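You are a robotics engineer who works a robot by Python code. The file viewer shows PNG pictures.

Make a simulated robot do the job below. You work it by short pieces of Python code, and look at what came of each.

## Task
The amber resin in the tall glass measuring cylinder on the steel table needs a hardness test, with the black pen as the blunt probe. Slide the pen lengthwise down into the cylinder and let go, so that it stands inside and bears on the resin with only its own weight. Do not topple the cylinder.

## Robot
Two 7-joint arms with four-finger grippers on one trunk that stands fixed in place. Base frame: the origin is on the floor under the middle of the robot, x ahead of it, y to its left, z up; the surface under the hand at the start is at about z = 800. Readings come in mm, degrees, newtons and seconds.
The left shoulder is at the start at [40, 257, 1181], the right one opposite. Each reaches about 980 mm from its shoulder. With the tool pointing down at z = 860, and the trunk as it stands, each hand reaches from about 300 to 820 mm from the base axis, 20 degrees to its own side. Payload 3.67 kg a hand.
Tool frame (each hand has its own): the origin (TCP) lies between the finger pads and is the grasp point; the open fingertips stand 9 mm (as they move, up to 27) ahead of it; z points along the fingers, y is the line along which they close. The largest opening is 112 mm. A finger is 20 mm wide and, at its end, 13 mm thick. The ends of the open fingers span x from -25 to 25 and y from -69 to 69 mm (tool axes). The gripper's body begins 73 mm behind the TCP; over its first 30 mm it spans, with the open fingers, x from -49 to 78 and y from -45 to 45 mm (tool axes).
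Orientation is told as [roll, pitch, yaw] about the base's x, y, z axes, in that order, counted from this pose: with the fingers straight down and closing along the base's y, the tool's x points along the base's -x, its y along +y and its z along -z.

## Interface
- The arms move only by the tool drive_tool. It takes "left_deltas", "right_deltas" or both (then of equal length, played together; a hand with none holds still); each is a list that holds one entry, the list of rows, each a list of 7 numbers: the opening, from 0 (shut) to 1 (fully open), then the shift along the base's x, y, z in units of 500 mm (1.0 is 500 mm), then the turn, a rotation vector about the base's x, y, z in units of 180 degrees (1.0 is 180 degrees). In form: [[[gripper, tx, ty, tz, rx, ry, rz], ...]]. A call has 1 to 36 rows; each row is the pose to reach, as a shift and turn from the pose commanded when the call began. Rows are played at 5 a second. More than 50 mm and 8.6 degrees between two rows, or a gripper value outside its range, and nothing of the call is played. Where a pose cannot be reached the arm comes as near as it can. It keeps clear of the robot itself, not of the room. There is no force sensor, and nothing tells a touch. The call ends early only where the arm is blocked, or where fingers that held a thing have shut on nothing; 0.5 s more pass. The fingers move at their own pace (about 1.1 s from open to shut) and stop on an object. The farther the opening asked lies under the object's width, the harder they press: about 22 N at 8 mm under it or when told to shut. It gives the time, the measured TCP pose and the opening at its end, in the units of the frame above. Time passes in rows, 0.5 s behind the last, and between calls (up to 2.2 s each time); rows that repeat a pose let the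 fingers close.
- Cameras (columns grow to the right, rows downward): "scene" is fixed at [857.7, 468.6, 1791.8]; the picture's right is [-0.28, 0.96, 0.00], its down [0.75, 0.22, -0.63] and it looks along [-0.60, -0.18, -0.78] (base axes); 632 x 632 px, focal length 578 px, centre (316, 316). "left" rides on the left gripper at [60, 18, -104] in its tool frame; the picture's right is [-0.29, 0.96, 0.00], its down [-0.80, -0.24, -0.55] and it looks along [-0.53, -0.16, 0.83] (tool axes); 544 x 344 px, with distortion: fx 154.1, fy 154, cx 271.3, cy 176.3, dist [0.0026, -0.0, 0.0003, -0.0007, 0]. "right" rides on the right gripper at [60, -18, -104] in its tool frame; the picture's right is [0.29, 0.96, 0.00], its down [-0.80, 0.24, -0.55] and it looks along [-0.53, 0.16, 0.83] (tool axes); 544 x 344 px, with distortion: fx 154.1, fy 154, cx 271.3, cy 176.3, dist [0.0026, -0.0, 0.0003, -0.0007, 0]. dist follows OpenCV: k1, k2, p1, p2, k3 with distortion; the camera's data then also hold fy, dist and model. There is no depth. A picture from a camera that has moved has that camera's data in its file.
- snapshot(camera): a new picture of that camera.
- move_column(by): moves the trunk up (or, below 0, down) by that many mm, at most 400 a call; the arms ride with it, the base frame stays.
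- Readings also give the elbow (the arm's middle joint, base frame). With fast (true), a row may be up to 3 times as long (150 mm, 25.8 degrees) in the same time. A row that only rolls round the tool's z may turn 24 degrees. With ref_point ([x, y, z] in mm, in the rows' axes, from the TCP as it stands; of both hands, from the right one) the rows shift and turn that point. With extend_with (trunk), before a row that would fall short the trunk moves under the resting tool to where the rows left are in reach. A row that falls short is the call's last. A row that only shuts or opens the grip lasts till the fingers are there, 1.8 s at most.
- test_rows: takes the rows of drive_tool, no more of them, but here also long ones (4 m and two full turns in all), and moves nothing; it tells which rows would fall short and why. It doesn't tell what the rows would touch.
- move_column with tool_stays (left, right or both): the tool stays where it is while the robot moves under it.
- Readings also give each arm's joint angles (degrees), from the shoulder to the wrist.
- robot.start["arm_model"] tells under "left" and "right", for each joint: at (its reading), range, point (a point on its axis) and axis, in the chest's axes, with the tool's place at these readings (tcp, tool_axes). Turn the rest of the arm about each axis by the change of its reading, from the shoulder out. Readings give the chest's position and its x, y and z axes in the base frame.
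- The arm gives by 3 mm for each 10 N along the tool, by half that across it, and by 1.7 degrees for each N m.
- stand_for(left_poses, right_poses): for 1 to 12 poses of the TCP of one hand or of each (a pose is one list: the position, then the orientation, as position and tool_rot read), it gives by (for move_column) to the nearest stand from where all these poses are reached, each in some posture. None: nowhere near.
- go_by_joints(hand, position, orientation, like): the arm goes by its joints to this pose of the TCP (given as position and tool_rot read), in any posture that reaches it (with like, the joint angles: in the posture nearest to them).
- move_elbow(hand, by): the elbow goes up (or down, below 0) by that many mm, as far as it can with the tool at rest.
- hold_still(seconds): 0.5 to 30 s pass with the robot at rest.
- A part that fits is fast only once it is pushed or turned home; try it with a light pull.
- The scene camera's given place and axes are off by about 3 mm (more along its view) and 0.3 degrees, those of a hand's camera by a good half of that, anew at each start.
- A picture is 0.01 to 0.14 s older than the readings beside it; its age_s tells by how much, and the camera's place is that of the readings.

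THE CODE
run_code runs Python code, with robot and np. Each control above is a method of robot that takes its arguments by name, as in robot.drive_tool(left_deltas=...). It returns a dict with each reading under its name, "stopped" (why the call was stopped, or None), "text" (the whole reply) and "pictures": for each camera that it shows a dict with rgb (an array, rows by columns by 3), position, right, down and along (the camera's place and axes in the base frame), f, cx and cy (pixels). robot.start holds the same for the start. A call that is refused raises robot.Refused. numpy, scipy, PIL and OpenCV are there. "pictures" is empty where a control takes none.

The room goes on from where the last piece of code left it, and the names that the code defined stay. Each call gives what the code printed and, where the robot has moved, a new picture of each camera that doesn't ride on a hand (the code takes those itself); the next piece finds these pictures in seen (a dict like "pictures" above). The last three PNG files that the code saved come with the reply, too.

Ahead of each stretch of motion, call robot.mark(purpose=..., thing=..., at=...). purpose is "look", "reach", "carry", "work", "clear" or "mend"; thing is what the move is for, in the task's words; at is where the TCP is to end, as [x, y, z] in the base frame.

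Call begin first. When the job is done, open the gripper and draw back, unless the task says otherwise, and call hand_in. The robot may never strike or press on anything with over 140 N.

Request:
begin()

```text
The code runs in /workdir/runs/start0.
t: 0.0
left_position: [392.6, 597.0, 1366.0]
left_tool_rot: [0.0, 0.1, -0.1]
left_grip_width: 112.4
left_joint angles: [127.6, -6.6, 74.1, 75.7, 55.3, 115.1, 97.4]
left_elbow: [312.9, 248.9, 1402.4]
right_position: [428.2, 39.7, 1368.1]
right_tool_rot: [-0.1, 0.1, 0.0]
right_grip_width: 112.0
right_joint angles: [128.6, 12.0, -78.4, 75.8, -55.0, 115.1, -104.2]
right_elbow: [312.4, -298.7, 1405.4]
trunk travel left (down, up): [-301.0, 212.0]
chest position: [5.6, 2.1, 1178.8]
chest axes: [[1.0, -0.0002, -0.0043], [0.0002, 1.0, -0.0014], [0.0043, 0.0014, 1.0]]
at 0 s; pictures: scene
```

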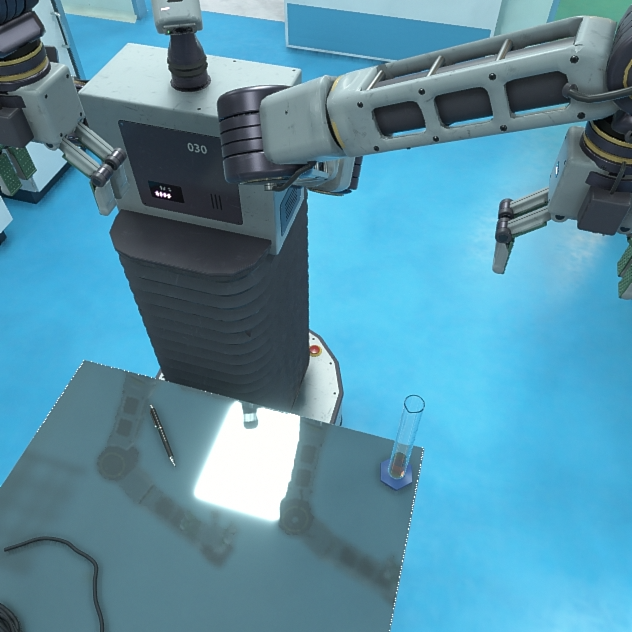

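```python
from PIL import Image
import cv2, json
print(robot.start.keys())
print(robot.start['arm_model'])
P={}
for c in ['scene','left','right']:
    r=robot.snapshot(camera=c)
    p=r['pictures'][c]; P[c]=p
    print(c,{k:v for k,v in p.items() if k!='rgb'})
    Image.fromarray(p['rgb']).save(f'{c}0.png')
def crop(p,x0,y0,x1,y1,s,name):
    im=Image.fromarray(p['rgb']).crop((x0,y0,x1,y1)).resize(((x1-x0)*s,(y1-y0)*s),Image.BICUBIC); im.save(name)
crop(P['left'],0,0,544,344,2,'l.png')
crop(P['right'],0,0,544,344,2,'r.png')
crop(P['scene'],110,370,450,510,4,'s.png')
```

```text
dict_keys(['stopped', 'text', 't', 'left_position', 'left_tool_rot', 'left_grip_width', 'left_joint angles', 'left_elbow', 'right_position', 'right_tool_rot', 'right_grip_width', 'right_joint angles', 'right_elbow', 'trunk travel left (down, up)', 'chest position', 'chest axes', 'pictures', 'arm_model'])
{'left': {'at': [127.61, -6.58, 74.05, 75.65, 55.35, 115.13, 97.41], 'range': [[-66.0, 170.0], [-23.0, 147.0], [-147.0, 147.0], [2.0, 144.0], [-164.0, 164.0], [-115.0, 115.0], [-172.0, 172.0]], 'point': [[34.9, 179.4, 1.3], [34.9, 254.9, 1.4], [117.7, 242.7, 65.7], [308.0, 245.2, 224.9], [348.0, 348.5, 296.4], [379.3, 592.0, 412.7], [379.7, 592.2, 357.7]], 'axis': [[0.0, -1.0, -0.0014], [-0.6136, -0.0011, 0.7896], [-0.7844, 0.1154, -0.6094], [-0.6149, -0.274, 0.7395], [-0.1153, -0.8964, -0.428], [-0.9914, 0.1308, -0.0069], [-0.0073, -0.0027, 1.0]], 'slides': [False, False, False, False, False, False, False], 'tcp': [380.9, 592.6, 191.2], 'tool_axes': [[-1.0, 0.0018, -0.0073], [0.0017, 1.0, 0.0028], [0.0073, 0.0027, -1.0]]}, 'right': {'at': [128.62, 12.03, -78.42, 75.76, -54.98, 115.12, -104.21], 'range': [[-66.0, 170.0], [-23.0, 147.0], [-147.0, 147.0], [2.0, 144.0], [-164.0, 164.0], [-115.0, 115.0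], [-172.0, 172.0]], 'point': [[34.9, -182.8, 0.8], [34.9, -258.2, 0.7], [115.2, -280.3, 65.4], [303.7, -300.8, 225.6], [355.3, -202.9, 297.2], [414.9, 35.4, 413.4], [415.3, 35.5, 358.4]], 'axis': [[0.0, -1.0, -0.0014], [0.6275, 0.0011, -0.7786], [0.7615, -0.2092, 0.6134], [-0.6473, -0.1974, 0.7362], [0.2193, 0.8769, 0.4279], [-0.9693, 0.2457, -0.0069], [0.0076, 0.0019, -1.0]], 'slides': [False, False, False, False, False, False, False], 'tcp': [416.6, 35.8, 192.0], 'tool_axes': [[-1.0, 0.0003, -0.0076], [0.0003, 1.0, 0.0019], [0.0076, 0.0019, -1.0]]}}
scene {'position': array([ 857.7,  468.6, 1791.8]), 'right': array([-0.2815,  0.9596,  0.    ]), 'down': array([ 0.7482,  0.2195, -0.6261]), 'along': array([-0.6008, -0.1762, -0.7797]), 'f': 577.8, 'cx': 316.0, 'cy': 316.0, 'age_s': 0.061}
left {'position': array([ 333.2,  615.5, 1468.9]), 'right': array([ 2.898e-01,  9.571e-01, -5.000e-04]), 'down': array([ 0.797 , -0.2411,  0.5538]), 'along': array([ 0.5299, -0.1609, -0.8326]), 'f': 154.1, 'cx': 271.3, 'cy': 176.3, 'fy': 154.0, 'dist': array([ 0.0026, -0.    ,  0.0003, -0.0007,  0.    ]), 'model': 'radial', 'age_s': 0.023}
right {'position': array([ 368.9,   20.8, 1472.4]), 'right': array([-0.2883,  0.9575,  0.001 ]), 'down': array([0.7983, 0.2397, 0.5525]), 'along': array([ 0.5288,  0.1601, -0.8336]), 'f': 154.1, 'cx': 271.3, 'cy': 176.3, 'fy': 154.0, 'dist': array([ 0.0026, -0.    ,  0.0003, -0.0007,  0.    ]), 'model': 'radial', 'age_s': 0.018}
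at 0 s; pictures: l.png, r.png, s.png
```

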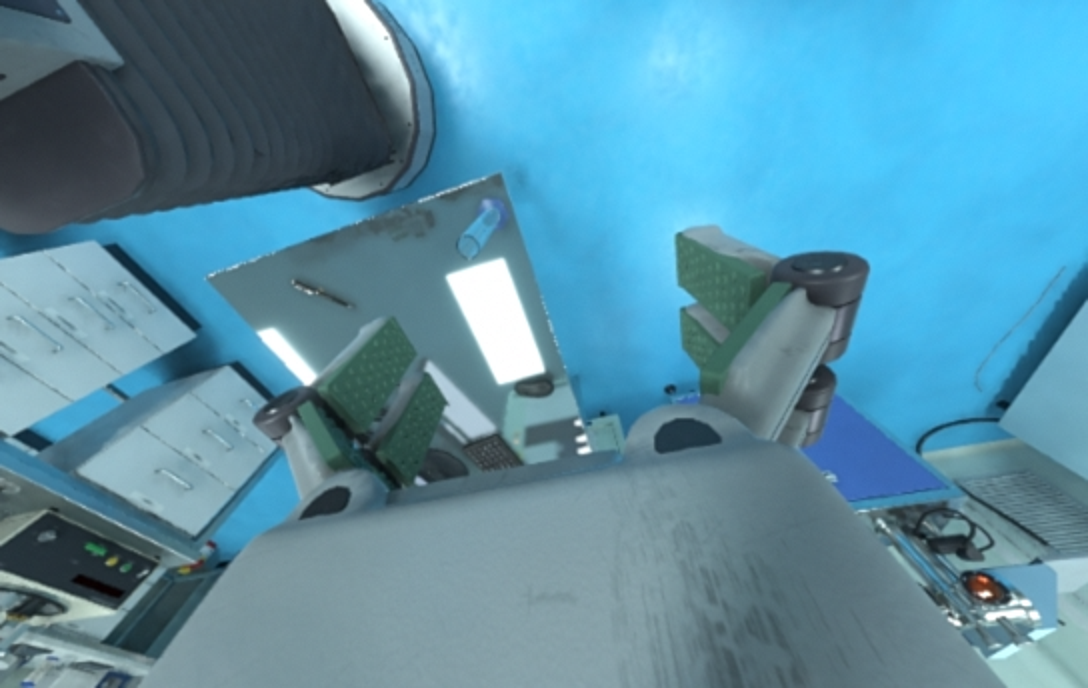

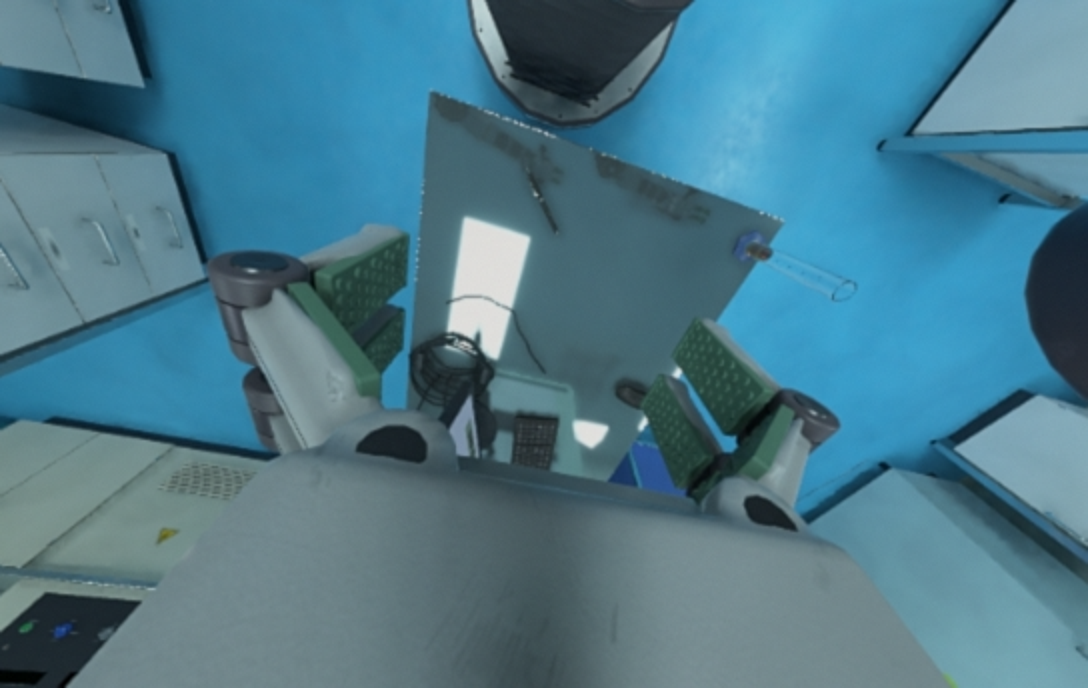

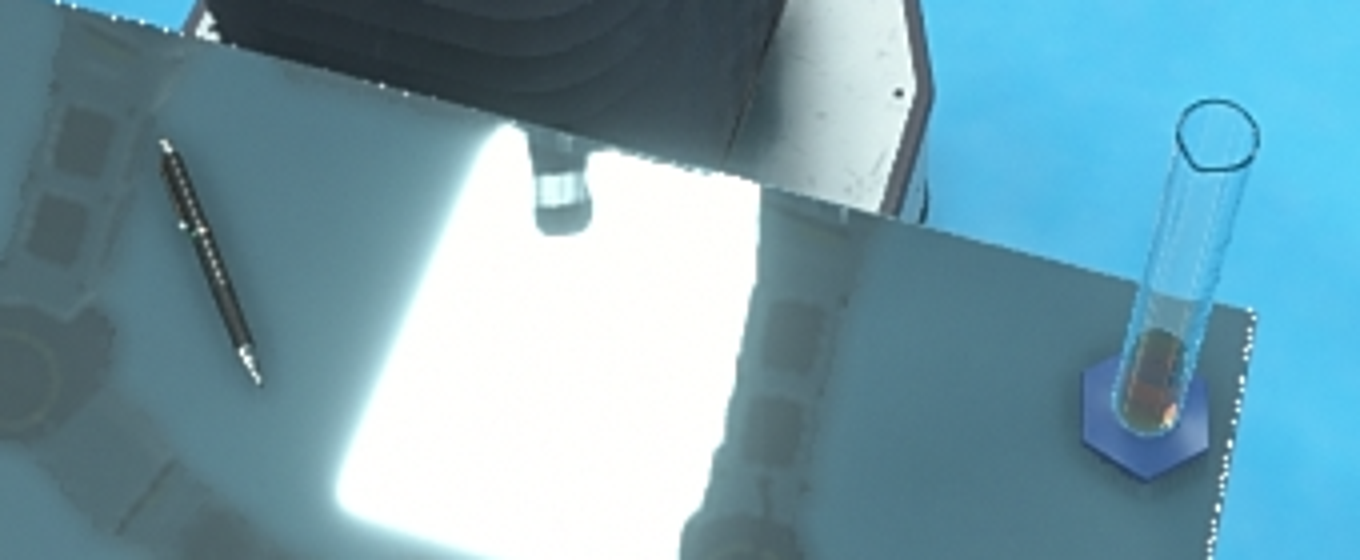

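```python
def avg(c,n=6):
    ps=[robot.snapshot(camera=c)['pictures'][c] for _ in range(n)]
    p=dict(ps[-1]); p['rgb']=np.mean([q['rgb'].astype(float) for q in ps],0).round().astype(np.uint8); return p
for c in P: P[c]=avg(c)
def mont(items,name):
    ims=[]
    for p,x0,y0,x1,y1,s in items:
        ims.append(Image.fromarray(p['rgb']).crop((x0,y0,x1,y1)).resize(((x1-x0)*s,(y1-y0)*s),Image.BICUBIC))
    W=sum(i.width for i in ims); H=max(i.height for i in ims)
    M=Image.new('RGB',(W,H)); x=0
    for i in ims: M.paste(i,(x,0)); x+=i.width
    M.save(name)
mont([(P['scene'],135,395,195,475,10),(P['scene'],370,385,440,495,10)],'a.png')
mont([(P['right'],250,75,290,125,12),(P['right'],360,105,440,160,12)],'b.png')
mont([(P['left'],140,130,185,165,14),(P['left'],220,90,265,140,14)],'c.png')
```

```text
at 0 s; pictures: a.png, b.png, c.png
```

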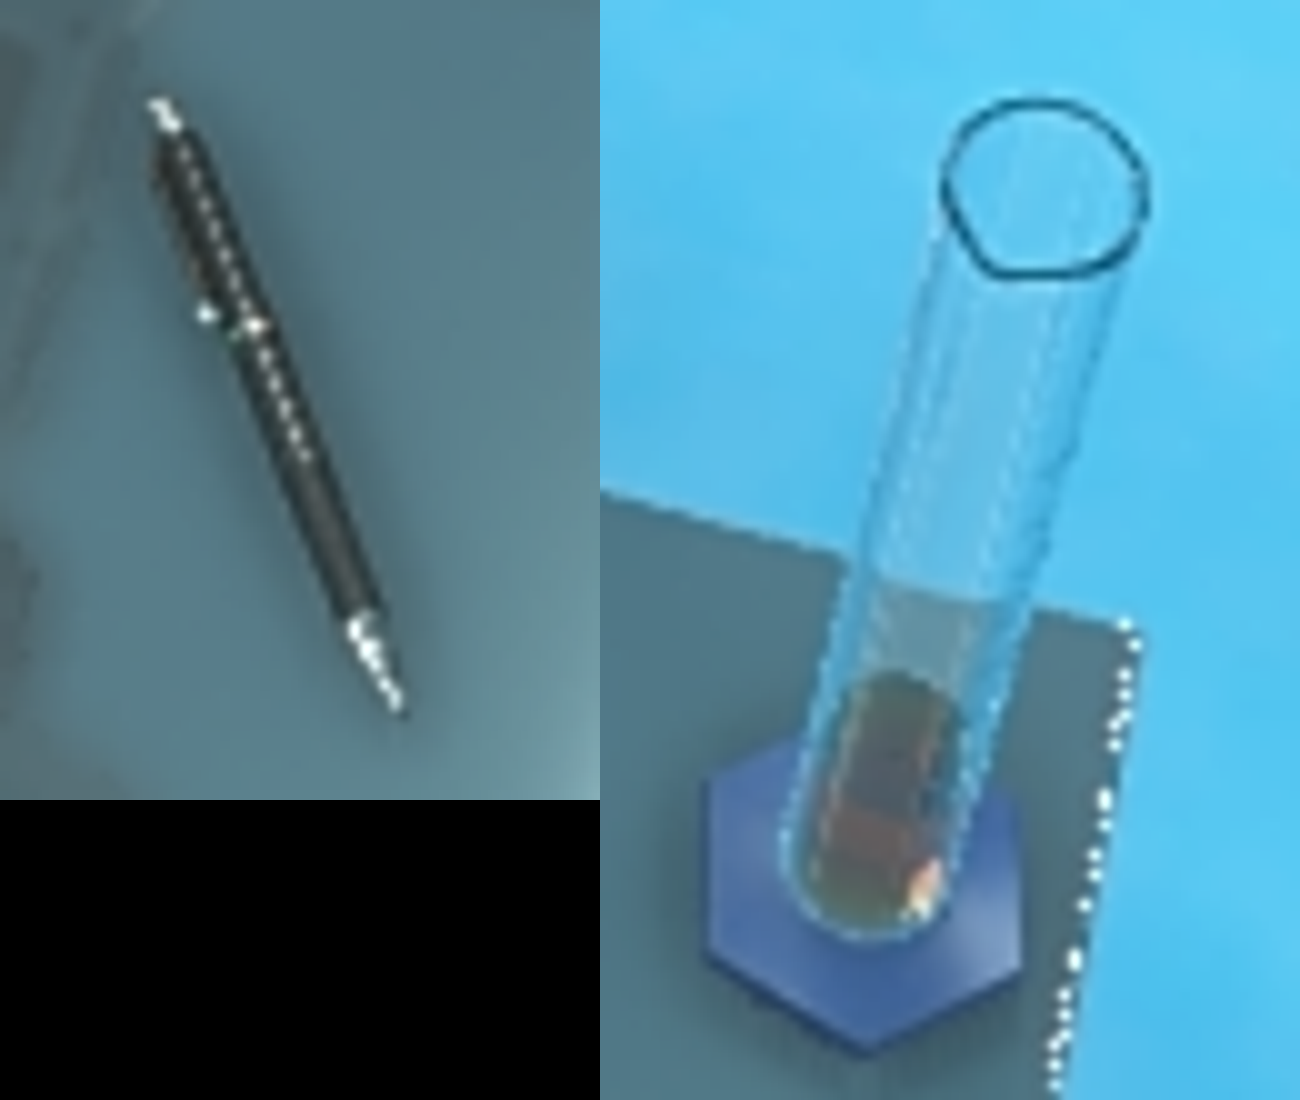

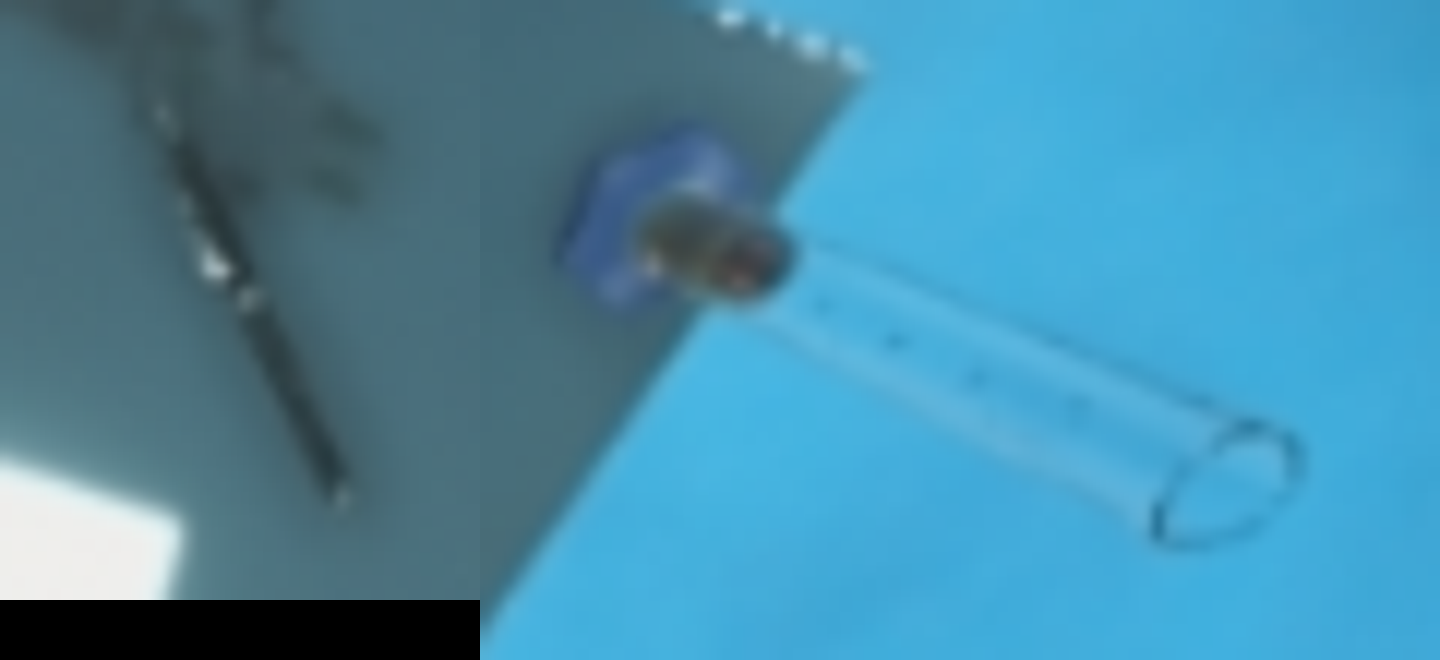

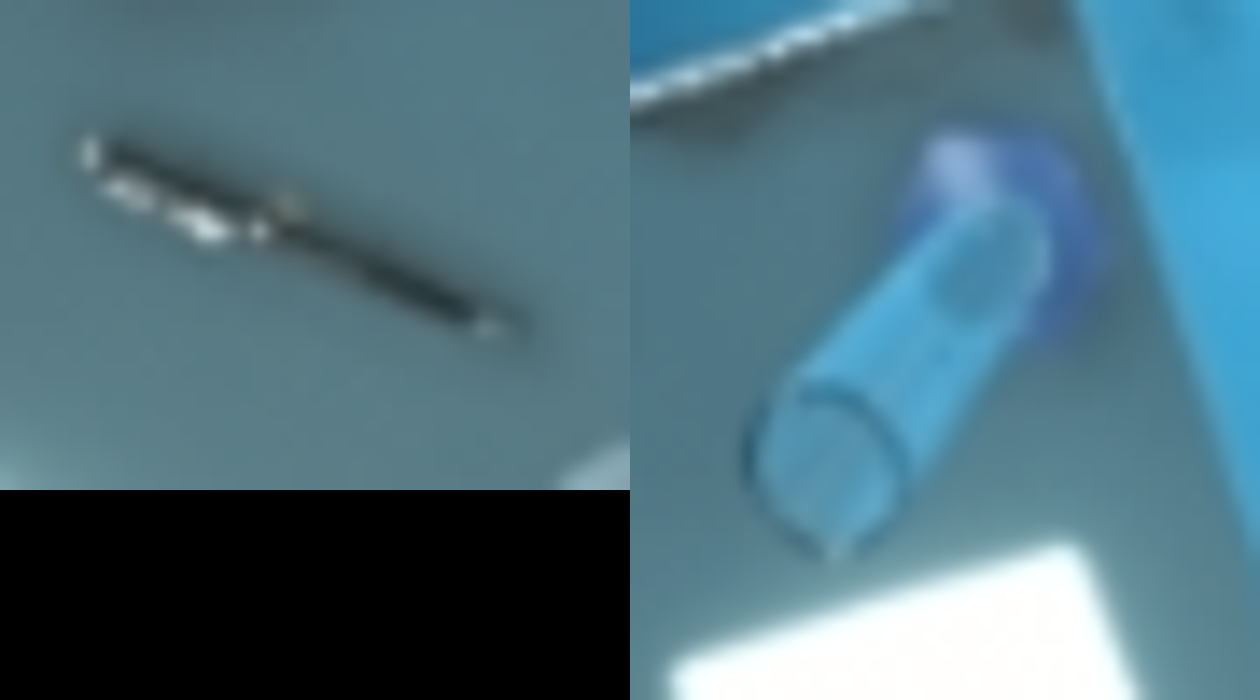

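```python
def ray(p,u,v):
    if 'dist' in p:
        K=np.array([[p['f'],0,p['cx']],[0,p['fy'],p['cy']],[0,0,1]])
        x,y=cv2.undistortPoints(np.array([[[u,v]]],float),K,np.array(p['dist']))[0,0]
    else: x=(u-p['cx'])/p['f']; y=(v-p['cy'])/p['f']
    d=p['along']+x*p['right']+y*p['down']; return np.array(p['position'],float),d/np.linalg.norm(d)
def proj(p,X):
    d=np.atleast_2d(X)-p['position']; c=np.stack([d@p['right'],d@p['down'],d@p['along']],1)
    K=np.array([[p['f'],0,p['cx']],[0,p.get('fy',p['f']),p['cy']],[0,0,1]])
    return cv2.projectPoints(c,np.zeros(3),np.zeros(3),K,np.array(p.get('dist',np.zeros(5))))[0][:,0]
def tri(rs):
    A=sum(np.eye(3)-np.outer(d,d) for o,d in rs); b=sum((np.eye(3)-np.outer(d,d))@o for o,d in rs)
    X=np.linalg.solve(A,b); return X.round(1),[round(float(np.linalg.norm(np.cross(X-o,d))),1) for o,d in rs]
def onz(r,z): o,d=r; return (o+d*(z-o[2])/d[2]).round(1)
S,L,R=P['scene'],P['left'],P['right']
obs={'btn':[(S,135+15.5,395+9.8),(R,250+155/12,75+100/12),(L,140+80/14,130+148/14)],
'tip':[(S,135+40.3,395+71.5),(R,250+350/12,75+515/12),(L,140+520/14,130+335/14)],
'ring':[(S,135+25.2,395+32.7),(R,250+245/12,75+295/12),(L,140+268/14,130+222/14)],
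'rim':[(S,370+44.5,385+18.8),(R,360+(1228-480)/12,105+485/12),(L,220+(828-630)/14,90+468/14)],
'foot':[(S,370+26.4,385+87),(R,360+(665-480)/12,105+220/12),(L,220+(1000-630)/14,90+238/14)],
'corner':[(S,370+54,385+62.5),(R,360+(872-480)/12,105+65/12),(L,250,86.5)],
'corner2':[(S,85,360.5),(R,215.5,46),(L,103,139)]}
for off in (0,-0.5):
  for k,o in obs.items():
    rs=[ray(p,u+(off if 'dist' in p else 0),v+(off if 'dist' in p else 0)) for p,u,v in o]
    print(k,tri(rs),onz(rs[0],805))
```

```text
btn (array([405.5,   1.3, 805.6]), [4.0, 1.5, 5.2]) [401.2  -1.6 805. ]
tip (array([505. ,  97.8, 803.1]), [1.4, 1.3, 1.5]) [504.6  99.4 805. ]
ring (array([446.4,  43. , 807.8]), [4.5, 2.3, 4.2]) [441.1  38.6 805. ]
rim (array([ 407.6,  487.9, 1053.3]), [2.2, 0.6, 2.6]) [254.1 492.  805. ]
foot (array([407.4, 487.9, 813.6]), [2.5, 0.4, 2.7]) [402.2 485.9 805. ]
corner (array([345. , 526.3, 808.6]), [2.4, 1.5, 3.5]) [340.7 525.4 805. ]
corner2 (array([ 346.9, -177.9,  802.3]), [3.6, 1.3, 3.7]) [ 344.4 -178.5  805. ]
btn (array([ 4.04e+02, -8.00e-01,  8.03e+02]), [3.5, 1.5, 4.3]) [401.2  -1.6 805. ]
tip (array([503.6,  95.7, 800.2]), [2.0, 1.4, 0.8]) [504.6  99.4 805. ]
ring (array([445. ,  40.9, 805.1]), [3.8, 3.0, 3.4]) [441.1  38.6 805. ]
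rim (array([ 406.6,  487.3, 1051.7]), [1.7, 0.6, 1.9]) [254.1 492.  805. ]
foot (array([406. , 486.9, 810.6]), [1.6, 0.5, 1.8]) [402.2 485.9 805. ]
corner (array([343.5, 525.5, 805.7]), [2.2, 1.5, 2.7]) [340.7 525.4 805. ]
corner2 (array([ 345.3, -180.2,  799.9]), [3.2, 1.9, 3.0]) [ 344.4 -178.5  805. ]
at 0 s; pictures: none, as the robot has not moved
```

```python
from scipy.spatial.transform import Rotation as Rot, Slerp
np.set_printoptions(suppress=True,precision=2)
R0=np.diag([-1.,1,-1])
def RM(rpy): return Rot.from_euler('xyz',rpy,degrees=True).as_matrix()@R0
def RPY(M): return Rot.from_matrix(M@R0.T).as_euler('xyz',degrees=True)
def row(g,p,M,p0,M0): return [float(g)]+list((np.array(p)-p0)/500)+list(Rot.from_matrix(M@M0.T).as_rotvec()/np.pi)
cur_p=np.array(robot.start['right_position']); cur_M=RM(robot.start['right_tool_rot'])
for z in (850,860,870,880): print(z,proj(S,np.array([405,487,z])),proj(R,np.array([406.5,487.3,z])))
for yaw in (44,60,75):
    way=[(0.4,[480,74,900],RM([0,0,44])),(0.4,[480,74,829],RM([0,0,44])),(0,[480,74,920],RM([0,0,44])),(0,[450,250,1120],RM([0,-45,(44+yaw)/2])),(0,[407,487,1190],RM([0,-90,yaw])),(0,[407,487,1085],RM([0,-90,yaw]))]
    print(RM([0,-90,yaw]).T)
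    r=robot.test_rows(right_deltas=[[row(g,p,M,cur_p,cur_M) for g,p,M in way]])
    print(yaw,r['text'])
```

```text
850 [[399.58 462.88]] [[380.61 125.58]]
860 [[400.23 460.4 ]] [[382.12 126.29]]
870 [[400.9  457.88]] [[383.68 127.02]]
880 [[401.57 455.31]] [[385.27 127.77]]
[[-0.   -0.   -1.  ]
 [-0.69  0.72  0.  ]
 [ 0.72  0.69 -0.  ]]
44 right hand would fall short: row 5, 6 (row 5: the arm would meet the robot's body; short by 47.0 mm and 9.0 degrees; no clear posture reaches the last pose from here; it does with the tool turned by [-7.0, 8.0, 11.0] degrees about the base axes; with extend_with the robot looks for a place from which the rows are in reach)
[[-0.   -0.   -1.  ]
 [-0.87  0.5   0.  ]
 [ 0.5   0.87 -0.  ]]
60 right hand would fall short: row 5, 6 (row 5: joint 5 at its end (1 is at the shoulder); short by 37.0 mm and 7.0 degrees; another posture of the arm reaches the last pose; with extend_with the robot looks for a place from which the rows are in reach)
[[-0.   -0.   -1.  ]
 [-0.97  0.26  0.  ]
 [ 0.26  0.97 -0.  ]]
75 right hand would fall short: row 6 (row 6: the arm would meet the robot's body; short by 35.0 mm and 0.0 degrees; another posture of the arm reaches the last pose; with extend_with the robot looks for a place from which the rows are in reach)
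at 0 s; pictures: scene
```

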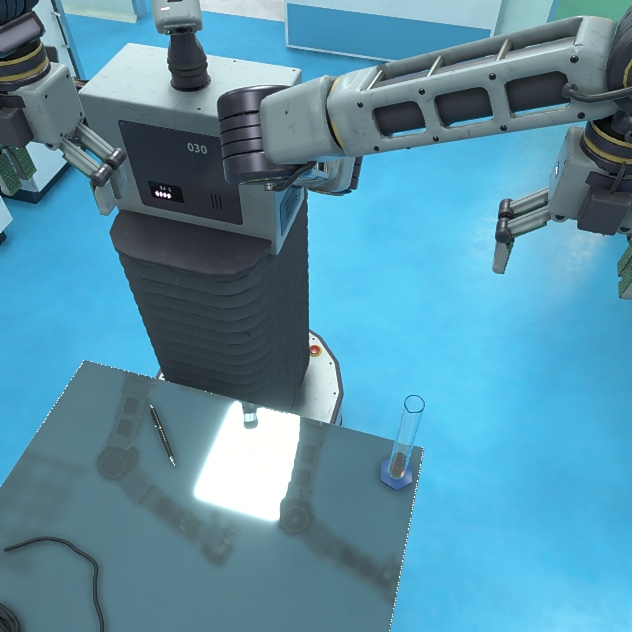

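```python
for yaw in (80,90,100,110):
    way=[(0.4,[480,74,900],RM([0,0,44])),(0.4,[480,74,829],RM([0,0,44])),(0,[480,74,920],RM([0,0,44])),(0,[470,250,1120],RM([0,-45,(44+yaw)/2])),(0,[407,487,1190],RM([0,-90,yaw])),(0,[407,487,1085],RM([0,-90,yaw]))]
    r=robot.test_rows(right_deltas=[[row(g,p,M,cur_p,cur_M) for g,p,M in way]])
    print(yaw,r['text'])
print({k:v for k,v in r.items() if k!='pictures'})
lp=np.array(robot.start['left_position']); lM=RM(robot.start['left_tool_rot'])
for yaw in (-60,-30,0,44,90):
    way=[(0.4,[480,300,1200],RM([0,0,20])),(0.4,[480,74,900],RM([0,0,44])),(0.4,[480,74,829],RM([0,0,44])),(0,[480,74,920],RM([0,0,44])),(0,[470,250,1120],RM([0,-45,(44+yaw)/2])),(0,[407,487,1190],RM([0,-90,yaw])),(0,[407,487,1085],RM([0,-90,yaw]))]
    r=robot.test_rows(left_deltas=[[row(g,p,M,lp,lM) for g,p,M in way]])
    print('L',yaw,r['text'])
```

```text
80 every row is in reach
90 every row is in reach
100 right hand would fall short: row 5, 6 (row 5: joint 7 at its end (1 is at the shoulder); short by 117.0 mm and 26.0 degrees; another posture of the arm reaches the last pose; with extend_with the robot looks for a place from which the rows are in reach)
110 right hand would fall short: row 5, 6 (row 5: joint 7 at its end (1 is at the shoulder); short by 205.0 mm and 47.0 degrees; another posture of the arm reaches the last pose; with extend_with the robot looks for a place from which the rows are in reach)
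{'stopped': None, 'text': 'right hand would fall short: row 5, 6 (row 5: joint 7 at its end (1 is at the shoulder); short by 205.0 mm and 47.0 degrees; another posture of the arm reaches the last pose; with extend_with the robot looks for a place from which the rows are in reach)', 'right hand would fall short': 'row 5, 6 (row 5: joint 7 at its end (1 is at the shoulder); short by 205.0 mm and 47.0 degrees; another posture of the arm reaches the last pose; with extend_with the robot looks for a place from which the rows are in reach)'}
L -60 left hand would fall short: row 1, 2, 3, 4, 5, 6, 7 (row 1: the arm would meet the robot's body; short by 128.0 mm and 7.0 degrees; another posture of the arm reaches the last pose; with extend_with the robot looks for a place from which the rows are in reach)
L -30 left hand would fall short: row 1, 2, 3, 4, 5, 6, 7 (row 1: the arm would meet the robot's body; short by 128.0 mm and 7.0 degrees; another posture of the arm reaches the last pose; with extend_with the robot looks for a place from which the rows are in reach)
L 0 left hand would fall short: row 1, 2, 3, 4, 5, 6, 7 (row 1: the arm would meet the robot's body; short by 128.0 mm and 7.0 degrees; the last pose is in reach with the trunk moved by 50.0 mm; with extend_with the robot looks for a place from which the rows are in reach)
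L 44 left hand would fall short: row 1, 2, 3, 4, 5, 6, 7 (row 1: the arm would meet the robot's body; short by 128.0 mm and 7.0 degrees; the last pose is in reach with the trunk moved by 150.0 mm; with extend_with the robot looks for a place from which the rows are in reach)
L 90 left hand would fall short: row 1, 2, 3, 4, 5, 6, 7 (row 1: the arm would meet the robot's body; short by 128.0 mm and 7.0 degrees; another posture of the arm reaches the last pose; with extend_with the robot looks for a place from which the rows are in reach)
at 0 s; pictures: scene
```

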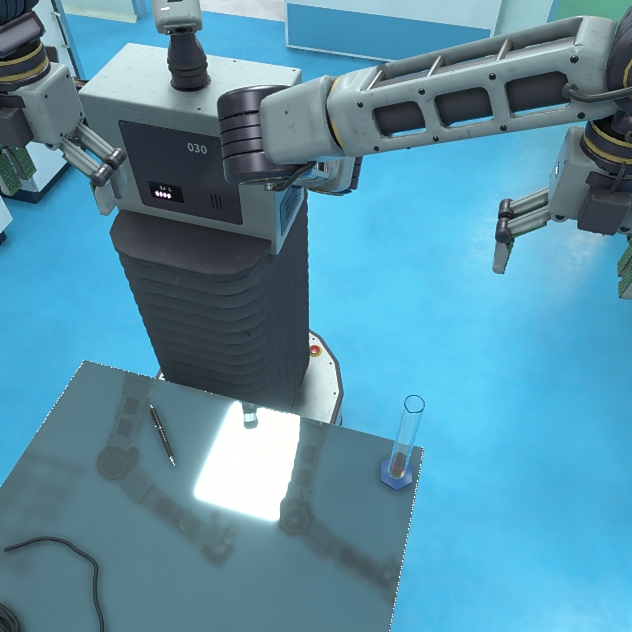

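```python
def ease(n):
    t=np.arange(1,n+1)/n; return 0.5*(t+ (1-np.cos(np.pi*t))/2) if n>2 else t
def line_rows(p1,M1,g0,g1,n):
    sl=Slerp([0,1],Rot.from_matrix([cur_M,M1])); p1=np.array(p1,float)
    return [row(g0+(g1-g0)*s,cur_p+(p1-cur_p)*s,sl(min(s,1)).as_matrix(),cur_p,cur_M) for s in ease(n)]
def play(rows,**kw):
    global cur_p,cur_M,last
    last=robot.drive_tool(right_deltas=[rows],**kw); print(last['text'])
    e=rows[-1]
    if last['stopped'] is None:
        cur_p=cur_p+np.array(e[1:4])*500; cur_M=Rot.from_rotvec(np.array(e[4:])*np.pi).as_matrix()@cur_M
    else:
        cur_p=np.array(last['right_position']); cur_M=RM(last['right_tool_rot'])
    print('cmd',cur_p,RPY(cur_M))
tgt=[481,75,880]
rows=line_rows(tgt,RM([0,0,44]),1,0.36,15)
t=robot.test_rows(right_deltas=[rows])['text']; print(t)
if 'every row' in t:
    robot.mark(purpose='reach',thing='black pen',at=tgt)
    play(rows)
    R1=avg('right',4); S1=avg('scene',4); L1=avg('left',4)
    crop(R1,0,0,544,344,3,'r.png')
```

```text
every row is in reach
t: 4.1
left_position: [392.5, 596.9, 1366.1]
left_tool_rot: [-0.1, 0.1, -0.1]
left_grip_width: 112.4
left_joint angles: [127.6, -6.6, 74.0, 75.6, 55.3, 115.2, 97.4]
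left_elbow: [312.9, 248.9, 1402.4]
right_position: [479.3, 75.1, 881.9]
right_tool_rot: [0.1, 0.3, 44.0]
right_grip_width: 40.3
right_joint angles: [97.4, 12.4, -107.5, 96.2, -84.4, 73.5, -142.1]
right_elbow: [384.2, -302.2, 1217.4]
right joints allow a turn about the tool's z of: [320.0, -30.0]
trunk travel left (down, up): [-301.0, 212.0]
chest position: [6.0, 2.2, 1178.7]
chest axes: [[1.0, 0.0, -0.0047], [0.0, 1.0, -0.0015], [0.0047, 0.0015, 1.0]]
cmd [481.  75. 880.] [ 0.  0. 44.]
at 4 s; pictures: scene, r.png
```

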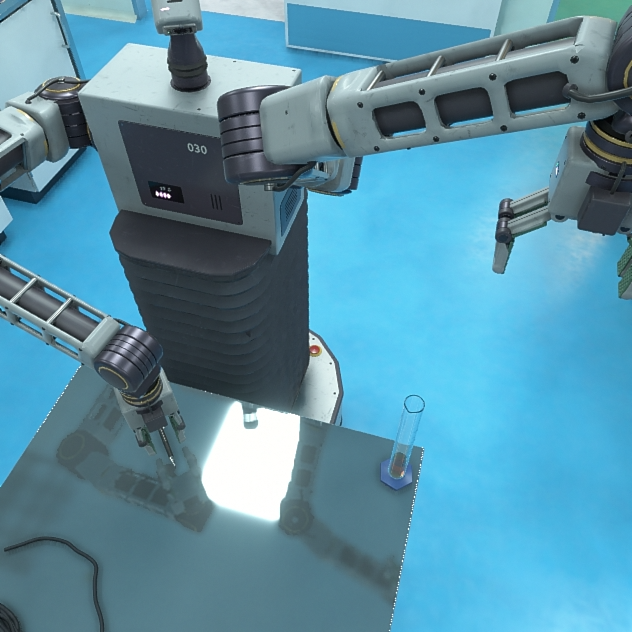

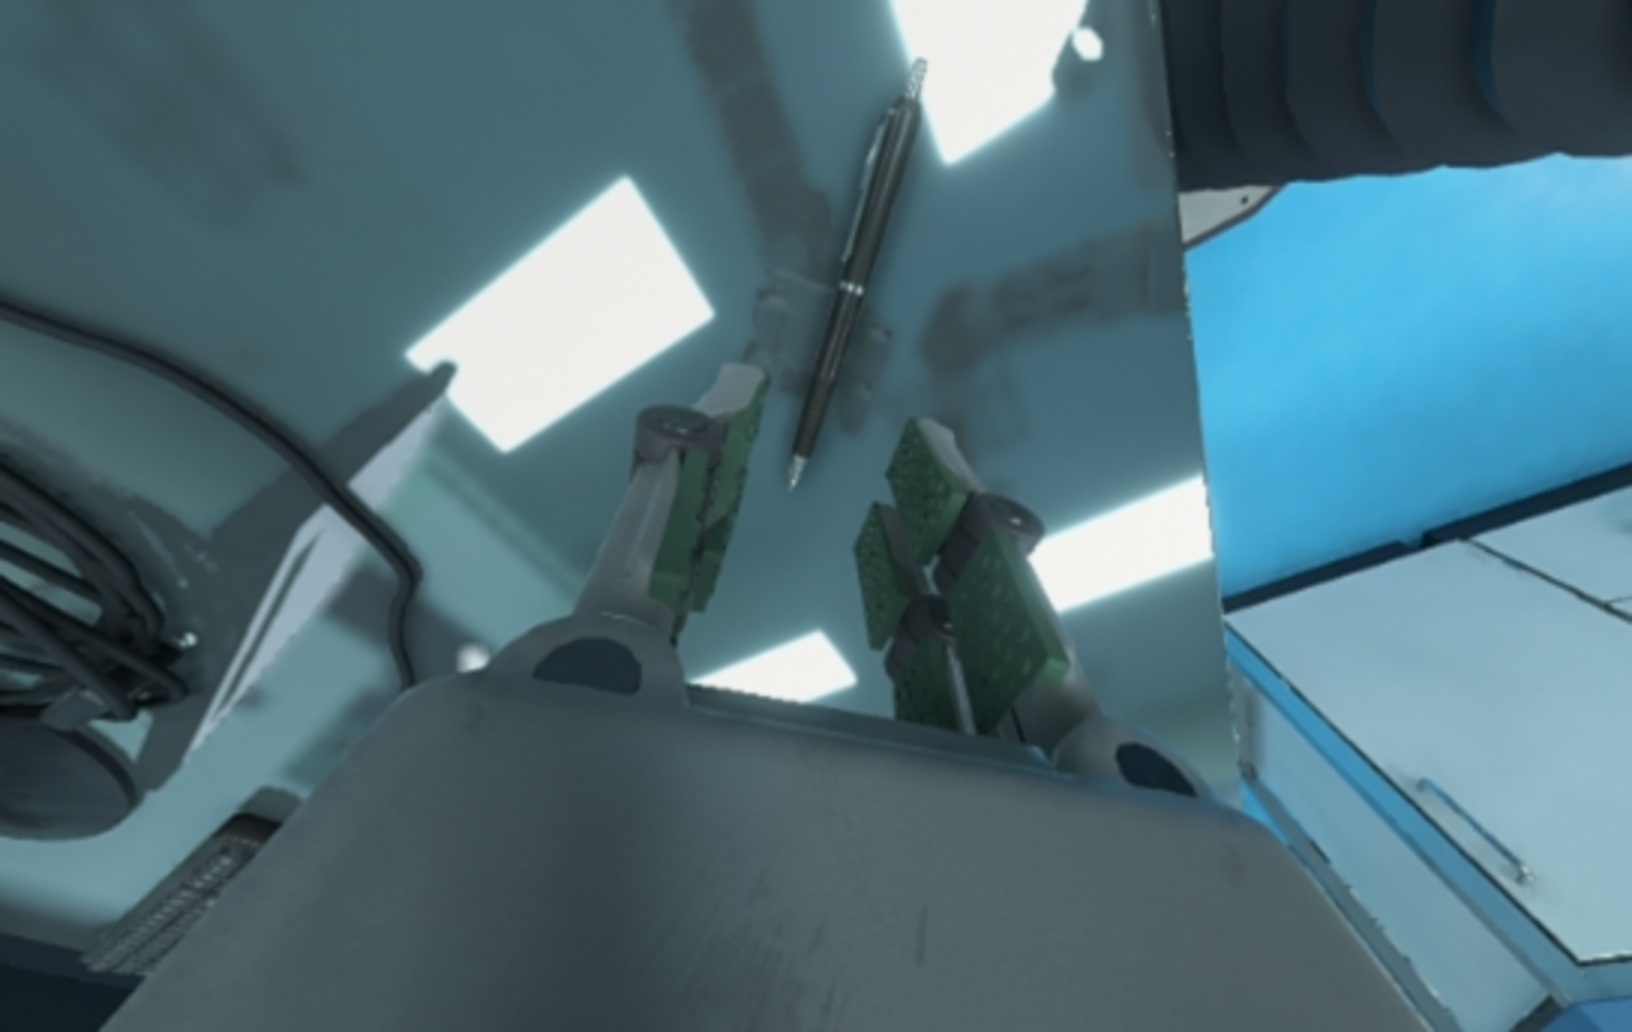

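```python
mont([(R1,270,10,320,110,10),(R1,235,110,330,220,9)],'a.png')
mont([(S1,110,385,210,485,10)],'b.png')
print({k:v for k,v in R1.items() if k!='rgb'})
sn=robot.snapshot(camera='right'); print(sn['text'])
new={'btn':(921/3,59/3),'tip':(791/3,492/3),'ring':(851/3,289/3)}
for k,(u,v) in new.items():
    r1=ray(R1,u-.5,v-.5)
    rs=[ray(p,a+(-.5 if 'dist' in p else 0),b+(-.5 if 'dist' in p else 0)) for p,a,b in obs[k]]
    print(k,tri([r1,rs[0]]),tri([r1,rs[2]]),tri([r1]+rs),onz(r1,805))
```

```text
{'position': array([449.4,  20.4, 983.7]), 'right': array([-0.87,  0.49,  0.  ]), 'down': array([0.41, 0.73, 0.55]), 'along': array([ 0.27,  0.48, -0.83]), 'f': 154.1, 'cx': 271.3, 'cy': 176.3, 'fy': 154.0, 'dist': array([ 0., -0.,  0., -0.,  0.]), 'model': 'radial', 'age_s': 0.025}
taken
btn (array([406.8,   3.1, 815.4]), [0.8, 0.8]) (array([405.7,   1.9, 802.5]), [1.4, 1.4]) (array([404.2,   0. , 803.6]), [1.4, 3.6, 2.3, 4.0]) [405.    1.6 805. ]
tip (array([505.6,  99.9, 807. ]), [0.4, 0.4]) (array([504.3,  99.7, 806.7]), [1.6, 1.6]) (array([504.2,  97.8, 804.6]), [3.4, 1.4, 4.1, 1.0]) [506.6 100.6 805. ]
ring (array([446.5,  42.2, 815. ]), [1.4, 1.4]) (array([446.5,  42.8, 801.9]), [1.0, 1.0]) (array([445.7,  41.6, 806. ]), [2.1, 4.2, 2.7, 3.6]) [447.5  42.6 805. ]
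at 4 s; pictures: a.png, b.png
```

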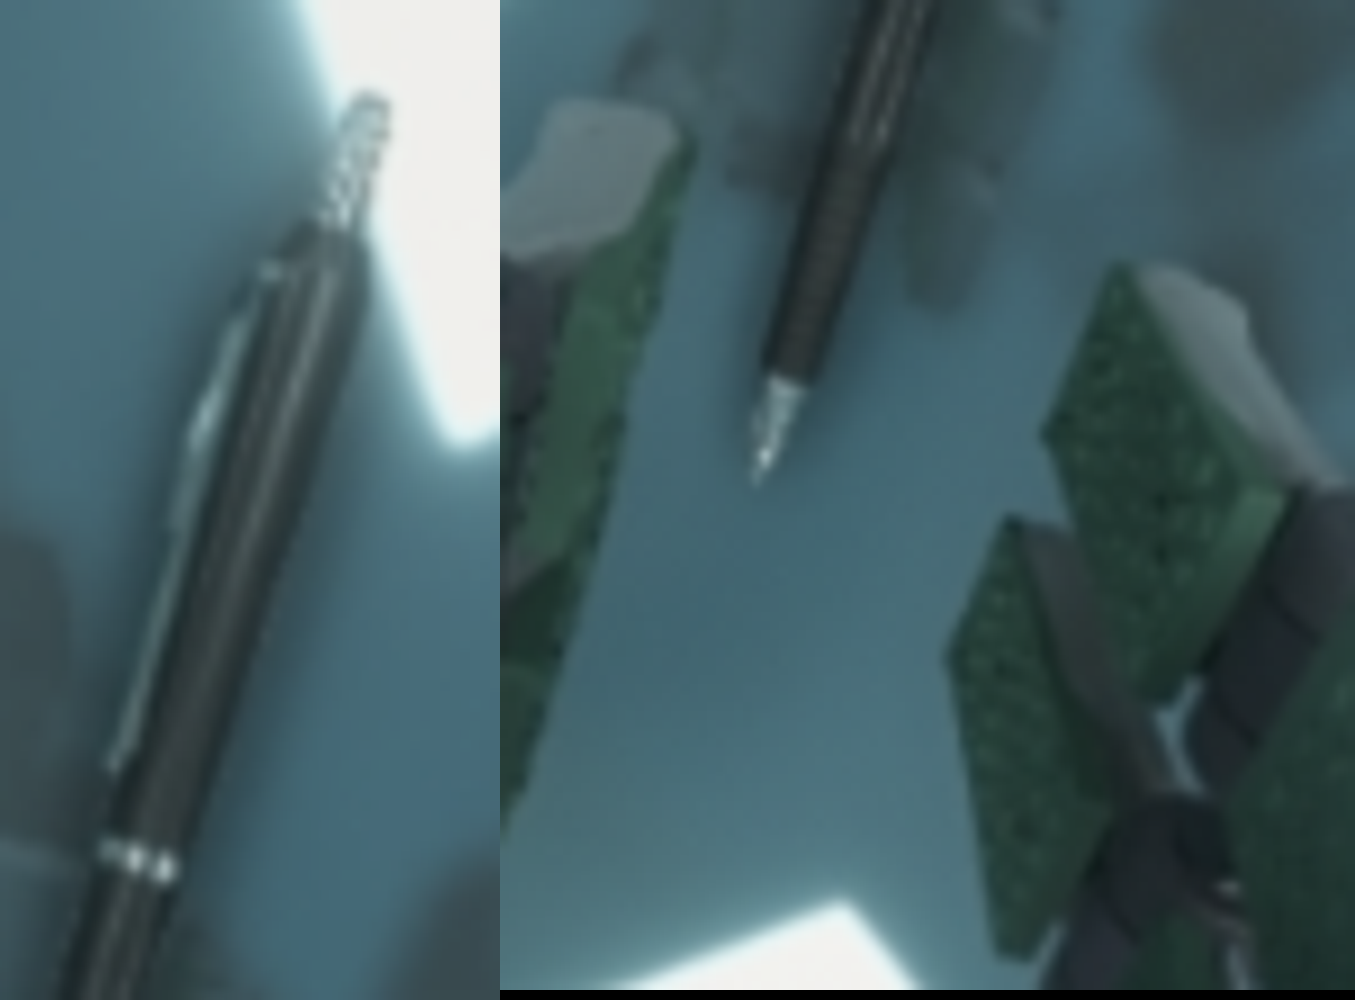

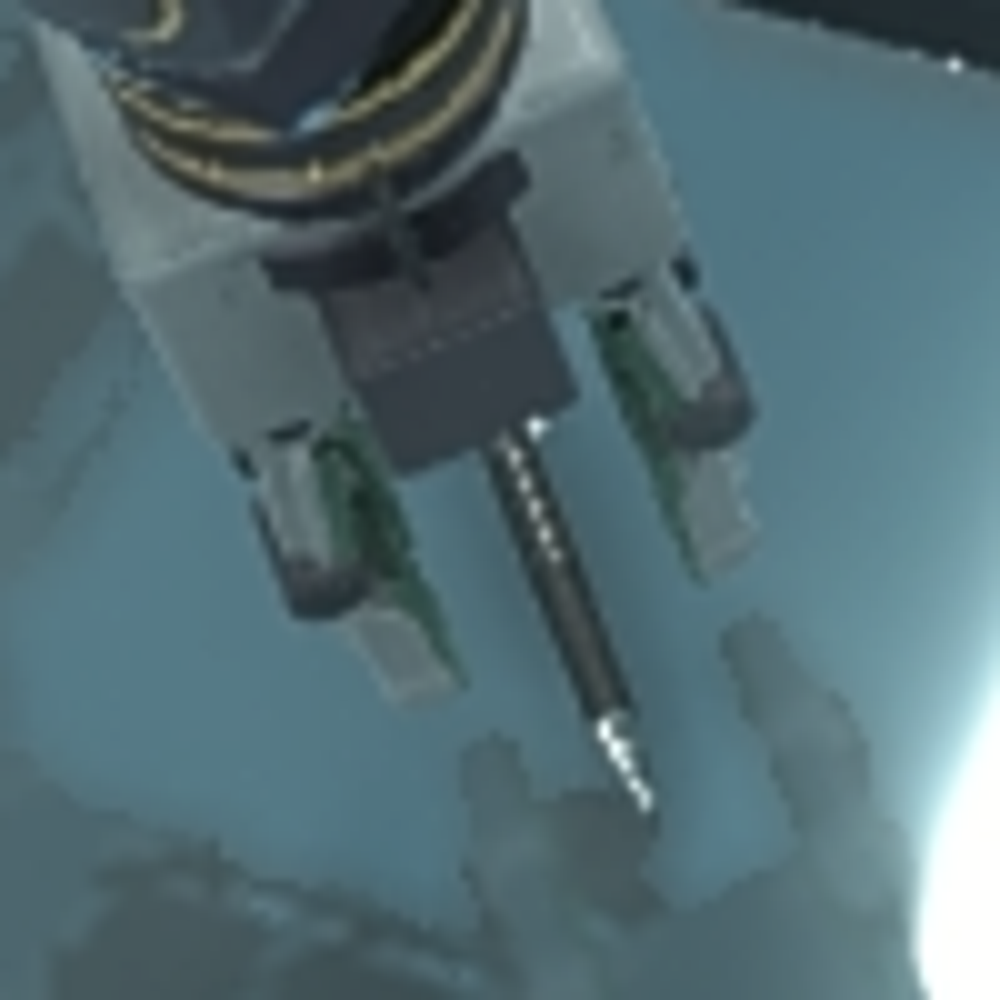

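```python
def toolpose(p):
    # tool pose from the right camera's pose
    C=np.stack([p['right'],p['down'],p['along']],1); M=C@Ct.T; return p['position']-M@ct,M
M0=RM(robot.start['right_tool_rot']); Ct=M0.T@np.stack([R['right'],R['down'],R['along']],1); ct=M0.T@(R['position']-np.array(robot.start['right_position']))
print(Ct.T,ct)
tp,tM=toolpose(R1); print(tp,RPY(tM))
def tray(p,u,v):
    tp,tM=toolpose(p); o,d=ray(p,u-.5,v-.5); return tM.T@(o-tp),tM.T@d
def onax(r,i,val): o,d=r; return o+d*(val-o[i])/d[i]
for X,Y in [(1118,262),(1042,437),(1008,515),(945,655)]:
    print(onax(tray(R1,235+(X-500)/9,110+Y/9),1,20.15))
for z in (15,20,25):
  print(z,[onax(tray(R1,235+(X-500)/9,110+Y/9),2,z) for X,Y in [(697,140),(1118,262),(1042,437),(1008,515),(945,655)]])
for k,(u,v) in {'btn':(270+37.3,10+9),'ring':(270+13.9,10+85.8),'cone':(235+287/9,110+380/9),'tip':(235+255/9,110+488/9)}.items():
    X=onz(ray(R1,u-.5,v-.5),805); print(k,X,tM.T@(X-tp))
a=onz(ray(R1,270+9.8-.5,10+84.5-.5),805);b=onz(ray(R1,270+18-.5,10+87-.5),805);print('dia',np.linalg.norm(a-b))
a=onz(ray(R1,235+262/9-.5,110+365/9-.5),805);b=onz(ray(R1,235+315/9-.5,110+380/9-.5),805);print('dia',np.linalg.norm(a-b))
a=onz(ray(R1,235+310/9-.5,110+185/9-.5),805);b=onz(ray(R1,235+375/9-.5,110+205/9-.5),805);print('dia',np.linalg.norm(a-b))
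for x in (-24,24):
  for y in (-20,20):
    X=tp+tM@np.array([x,y,24]); Xm=X.copy(); Xm[2]=1600-X[2]
    print(x,y,(proj(S1,X)-[110,385])*10,(proj(S1,Xm)-[110,385])*10,(proj(R1,Xm)+.5))
im=R1['rgb'][80:160,240:310].astype(float); im=np.clip((im-50)*3.5,0,255).astype(np.uint8)
Image.fromarray(im).resize((70*12,80*12),Image.BICUBIC).save('a.png')
```

```text
[[ 0.29  0.96 -0.  ]
 [-0.8   0.24 -0.55]
 [-0.53  0.16  0.83]] [  59.48  -19.08 -104.16]
[478.97  75.03 879.31] [-0.11  0.17 43.88]
[23.61 20.15 21.86]
[ 4.34 20.15 22.14]
[-5.31 20.15 22.31]
[-25.08  20.15  23.36]
15 [array([ 25.17, -20.31,  15.  ]), array([25.56, 18.01, 15.  ]), array([ 7.45, 17.93, 15.  ]), array([-1.56, 17.88, 15.  ]), array([-19.54,  17.58,  15.  ])]
20 [array([ 23.73, -20.36,  20.  ]), array([24.14, 19.57, 20.  ]), array([ 5.27, 19.49, 20.  ]), array([-4.12, 19.43, 20.  ]), array([-22.85,  19.12,  20.  ])]
25 [array([ 22.29, -20.41,  25.  ]), array([22.72, 21.13, 25.  ]), array([ 3.09, 21.04, 25.  ]), array([-6.68, 20.98, 25.  ]), array([-26.17,  20.66,  25.  ])]
btn [404.6   1.3 805. ] [104.49  -1.45  74.63]
ring [447.1  42.3 805. ] [45.44 -1.35 74.46]
cone [494.4  88.1 805. ] [-20.4   -1.13  74.27]
tip [507.1 100.6 805. ] [-38.22  -0.92  74.21]
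dia 8.839117603018984
dia 7.638062581571332
dia 8.769264507357525
-24 -20 [[467.76 687.84]] [[593.2  944.82]] [[255.71 135.18]]
-24 20 [[686.93 590.7 ]] [[793.83 852.21]] [[279.79 142.2 ]]
24 -20 [[384.69 466.63]] [[513.85 735.18]] [[263.62 103.18]]
24 20 [[599.22 374.42]] [[710.55 646.89]] [[290.19 111.9 ]]
at 4 s; pictures: a.png
```

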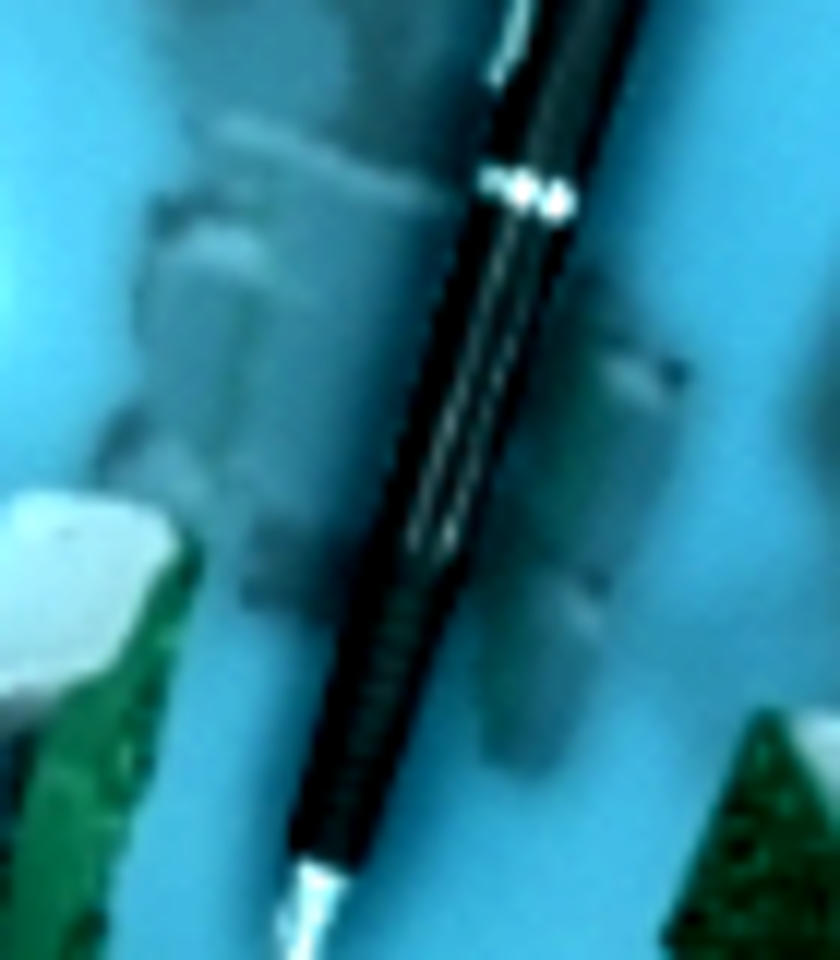

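```python
for X,Y in [(699,319),(671,354),(659,374),(640,405)]: print(onax(tray(R,X/2,Y/2),1,56))
goal=tp+tM@np.array([-8,-1.2,0]); goal[2]=826
tgt=cur_p+(goal-tp); print(goal,tgt)
robot.mark(purpose='reach',thing='black pen',at=[float(v) for v in goal.round(1)])
play(line_rows(tgt,RM([0,0,44]),0.36,0.22,5))
R2=avg('right',4); S2=avg('scene',4)
print(toolpose(R2)[0],RPY(toolpose(R2)[1]))
mont([(R2,220,90,350,230,8)],'a.png'); mont([(S2,120,400,220,500,10)],'b.png')
```

```text
[23.61 56.    4.45]
[ 4.02 56.    7.66]
[-7.06 56.    7.18]
[-26.41  56.     6.63]
[485.57  79.71 826.  ] [487.6   79.68 826.69]
t: 5.6
left_position: [392.5, 596.9, 1366.3]
left_tool_rot: [-0.1, 0.1, -0.1]
left_grip_width: 112.4
left_joint angles: [127.6, -6.6, 74.0, 75.8, 55.3, 115.2, 97.3]
left_elbow: [317.2, 247.4, 1401.0]
right_position: [485.8, 78.5, 827.6]
right_tool_rot: [0.2, 0.2, 44.0]
right_grip_width: 24.4
right_joint angles: [93.6, 10.0, -111.2, 92.1, -86.9, 69.3, -143.1]
right_elbow: [390.8, -289.2, 1193.3]
right joints allow a turn about the tool's z of: [320.0, -20.0]
trunk travel left (down, up): [-301.0, 212.0]
chest position: [5.1, 1.7, 1180.5]
chest axes: [[1.0, 0.0, -0.0047], [0.0, 1.0, -0.0015], [0.0047, 0.0015, 1.0]]
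cmd [487.6   79.68 826.69] [ 0.  0. 44.]
[484.97  78.8  827.15] [ 0.05  0.19 44.04]
at 6 s; pictures: scene, a.png, b.png
```

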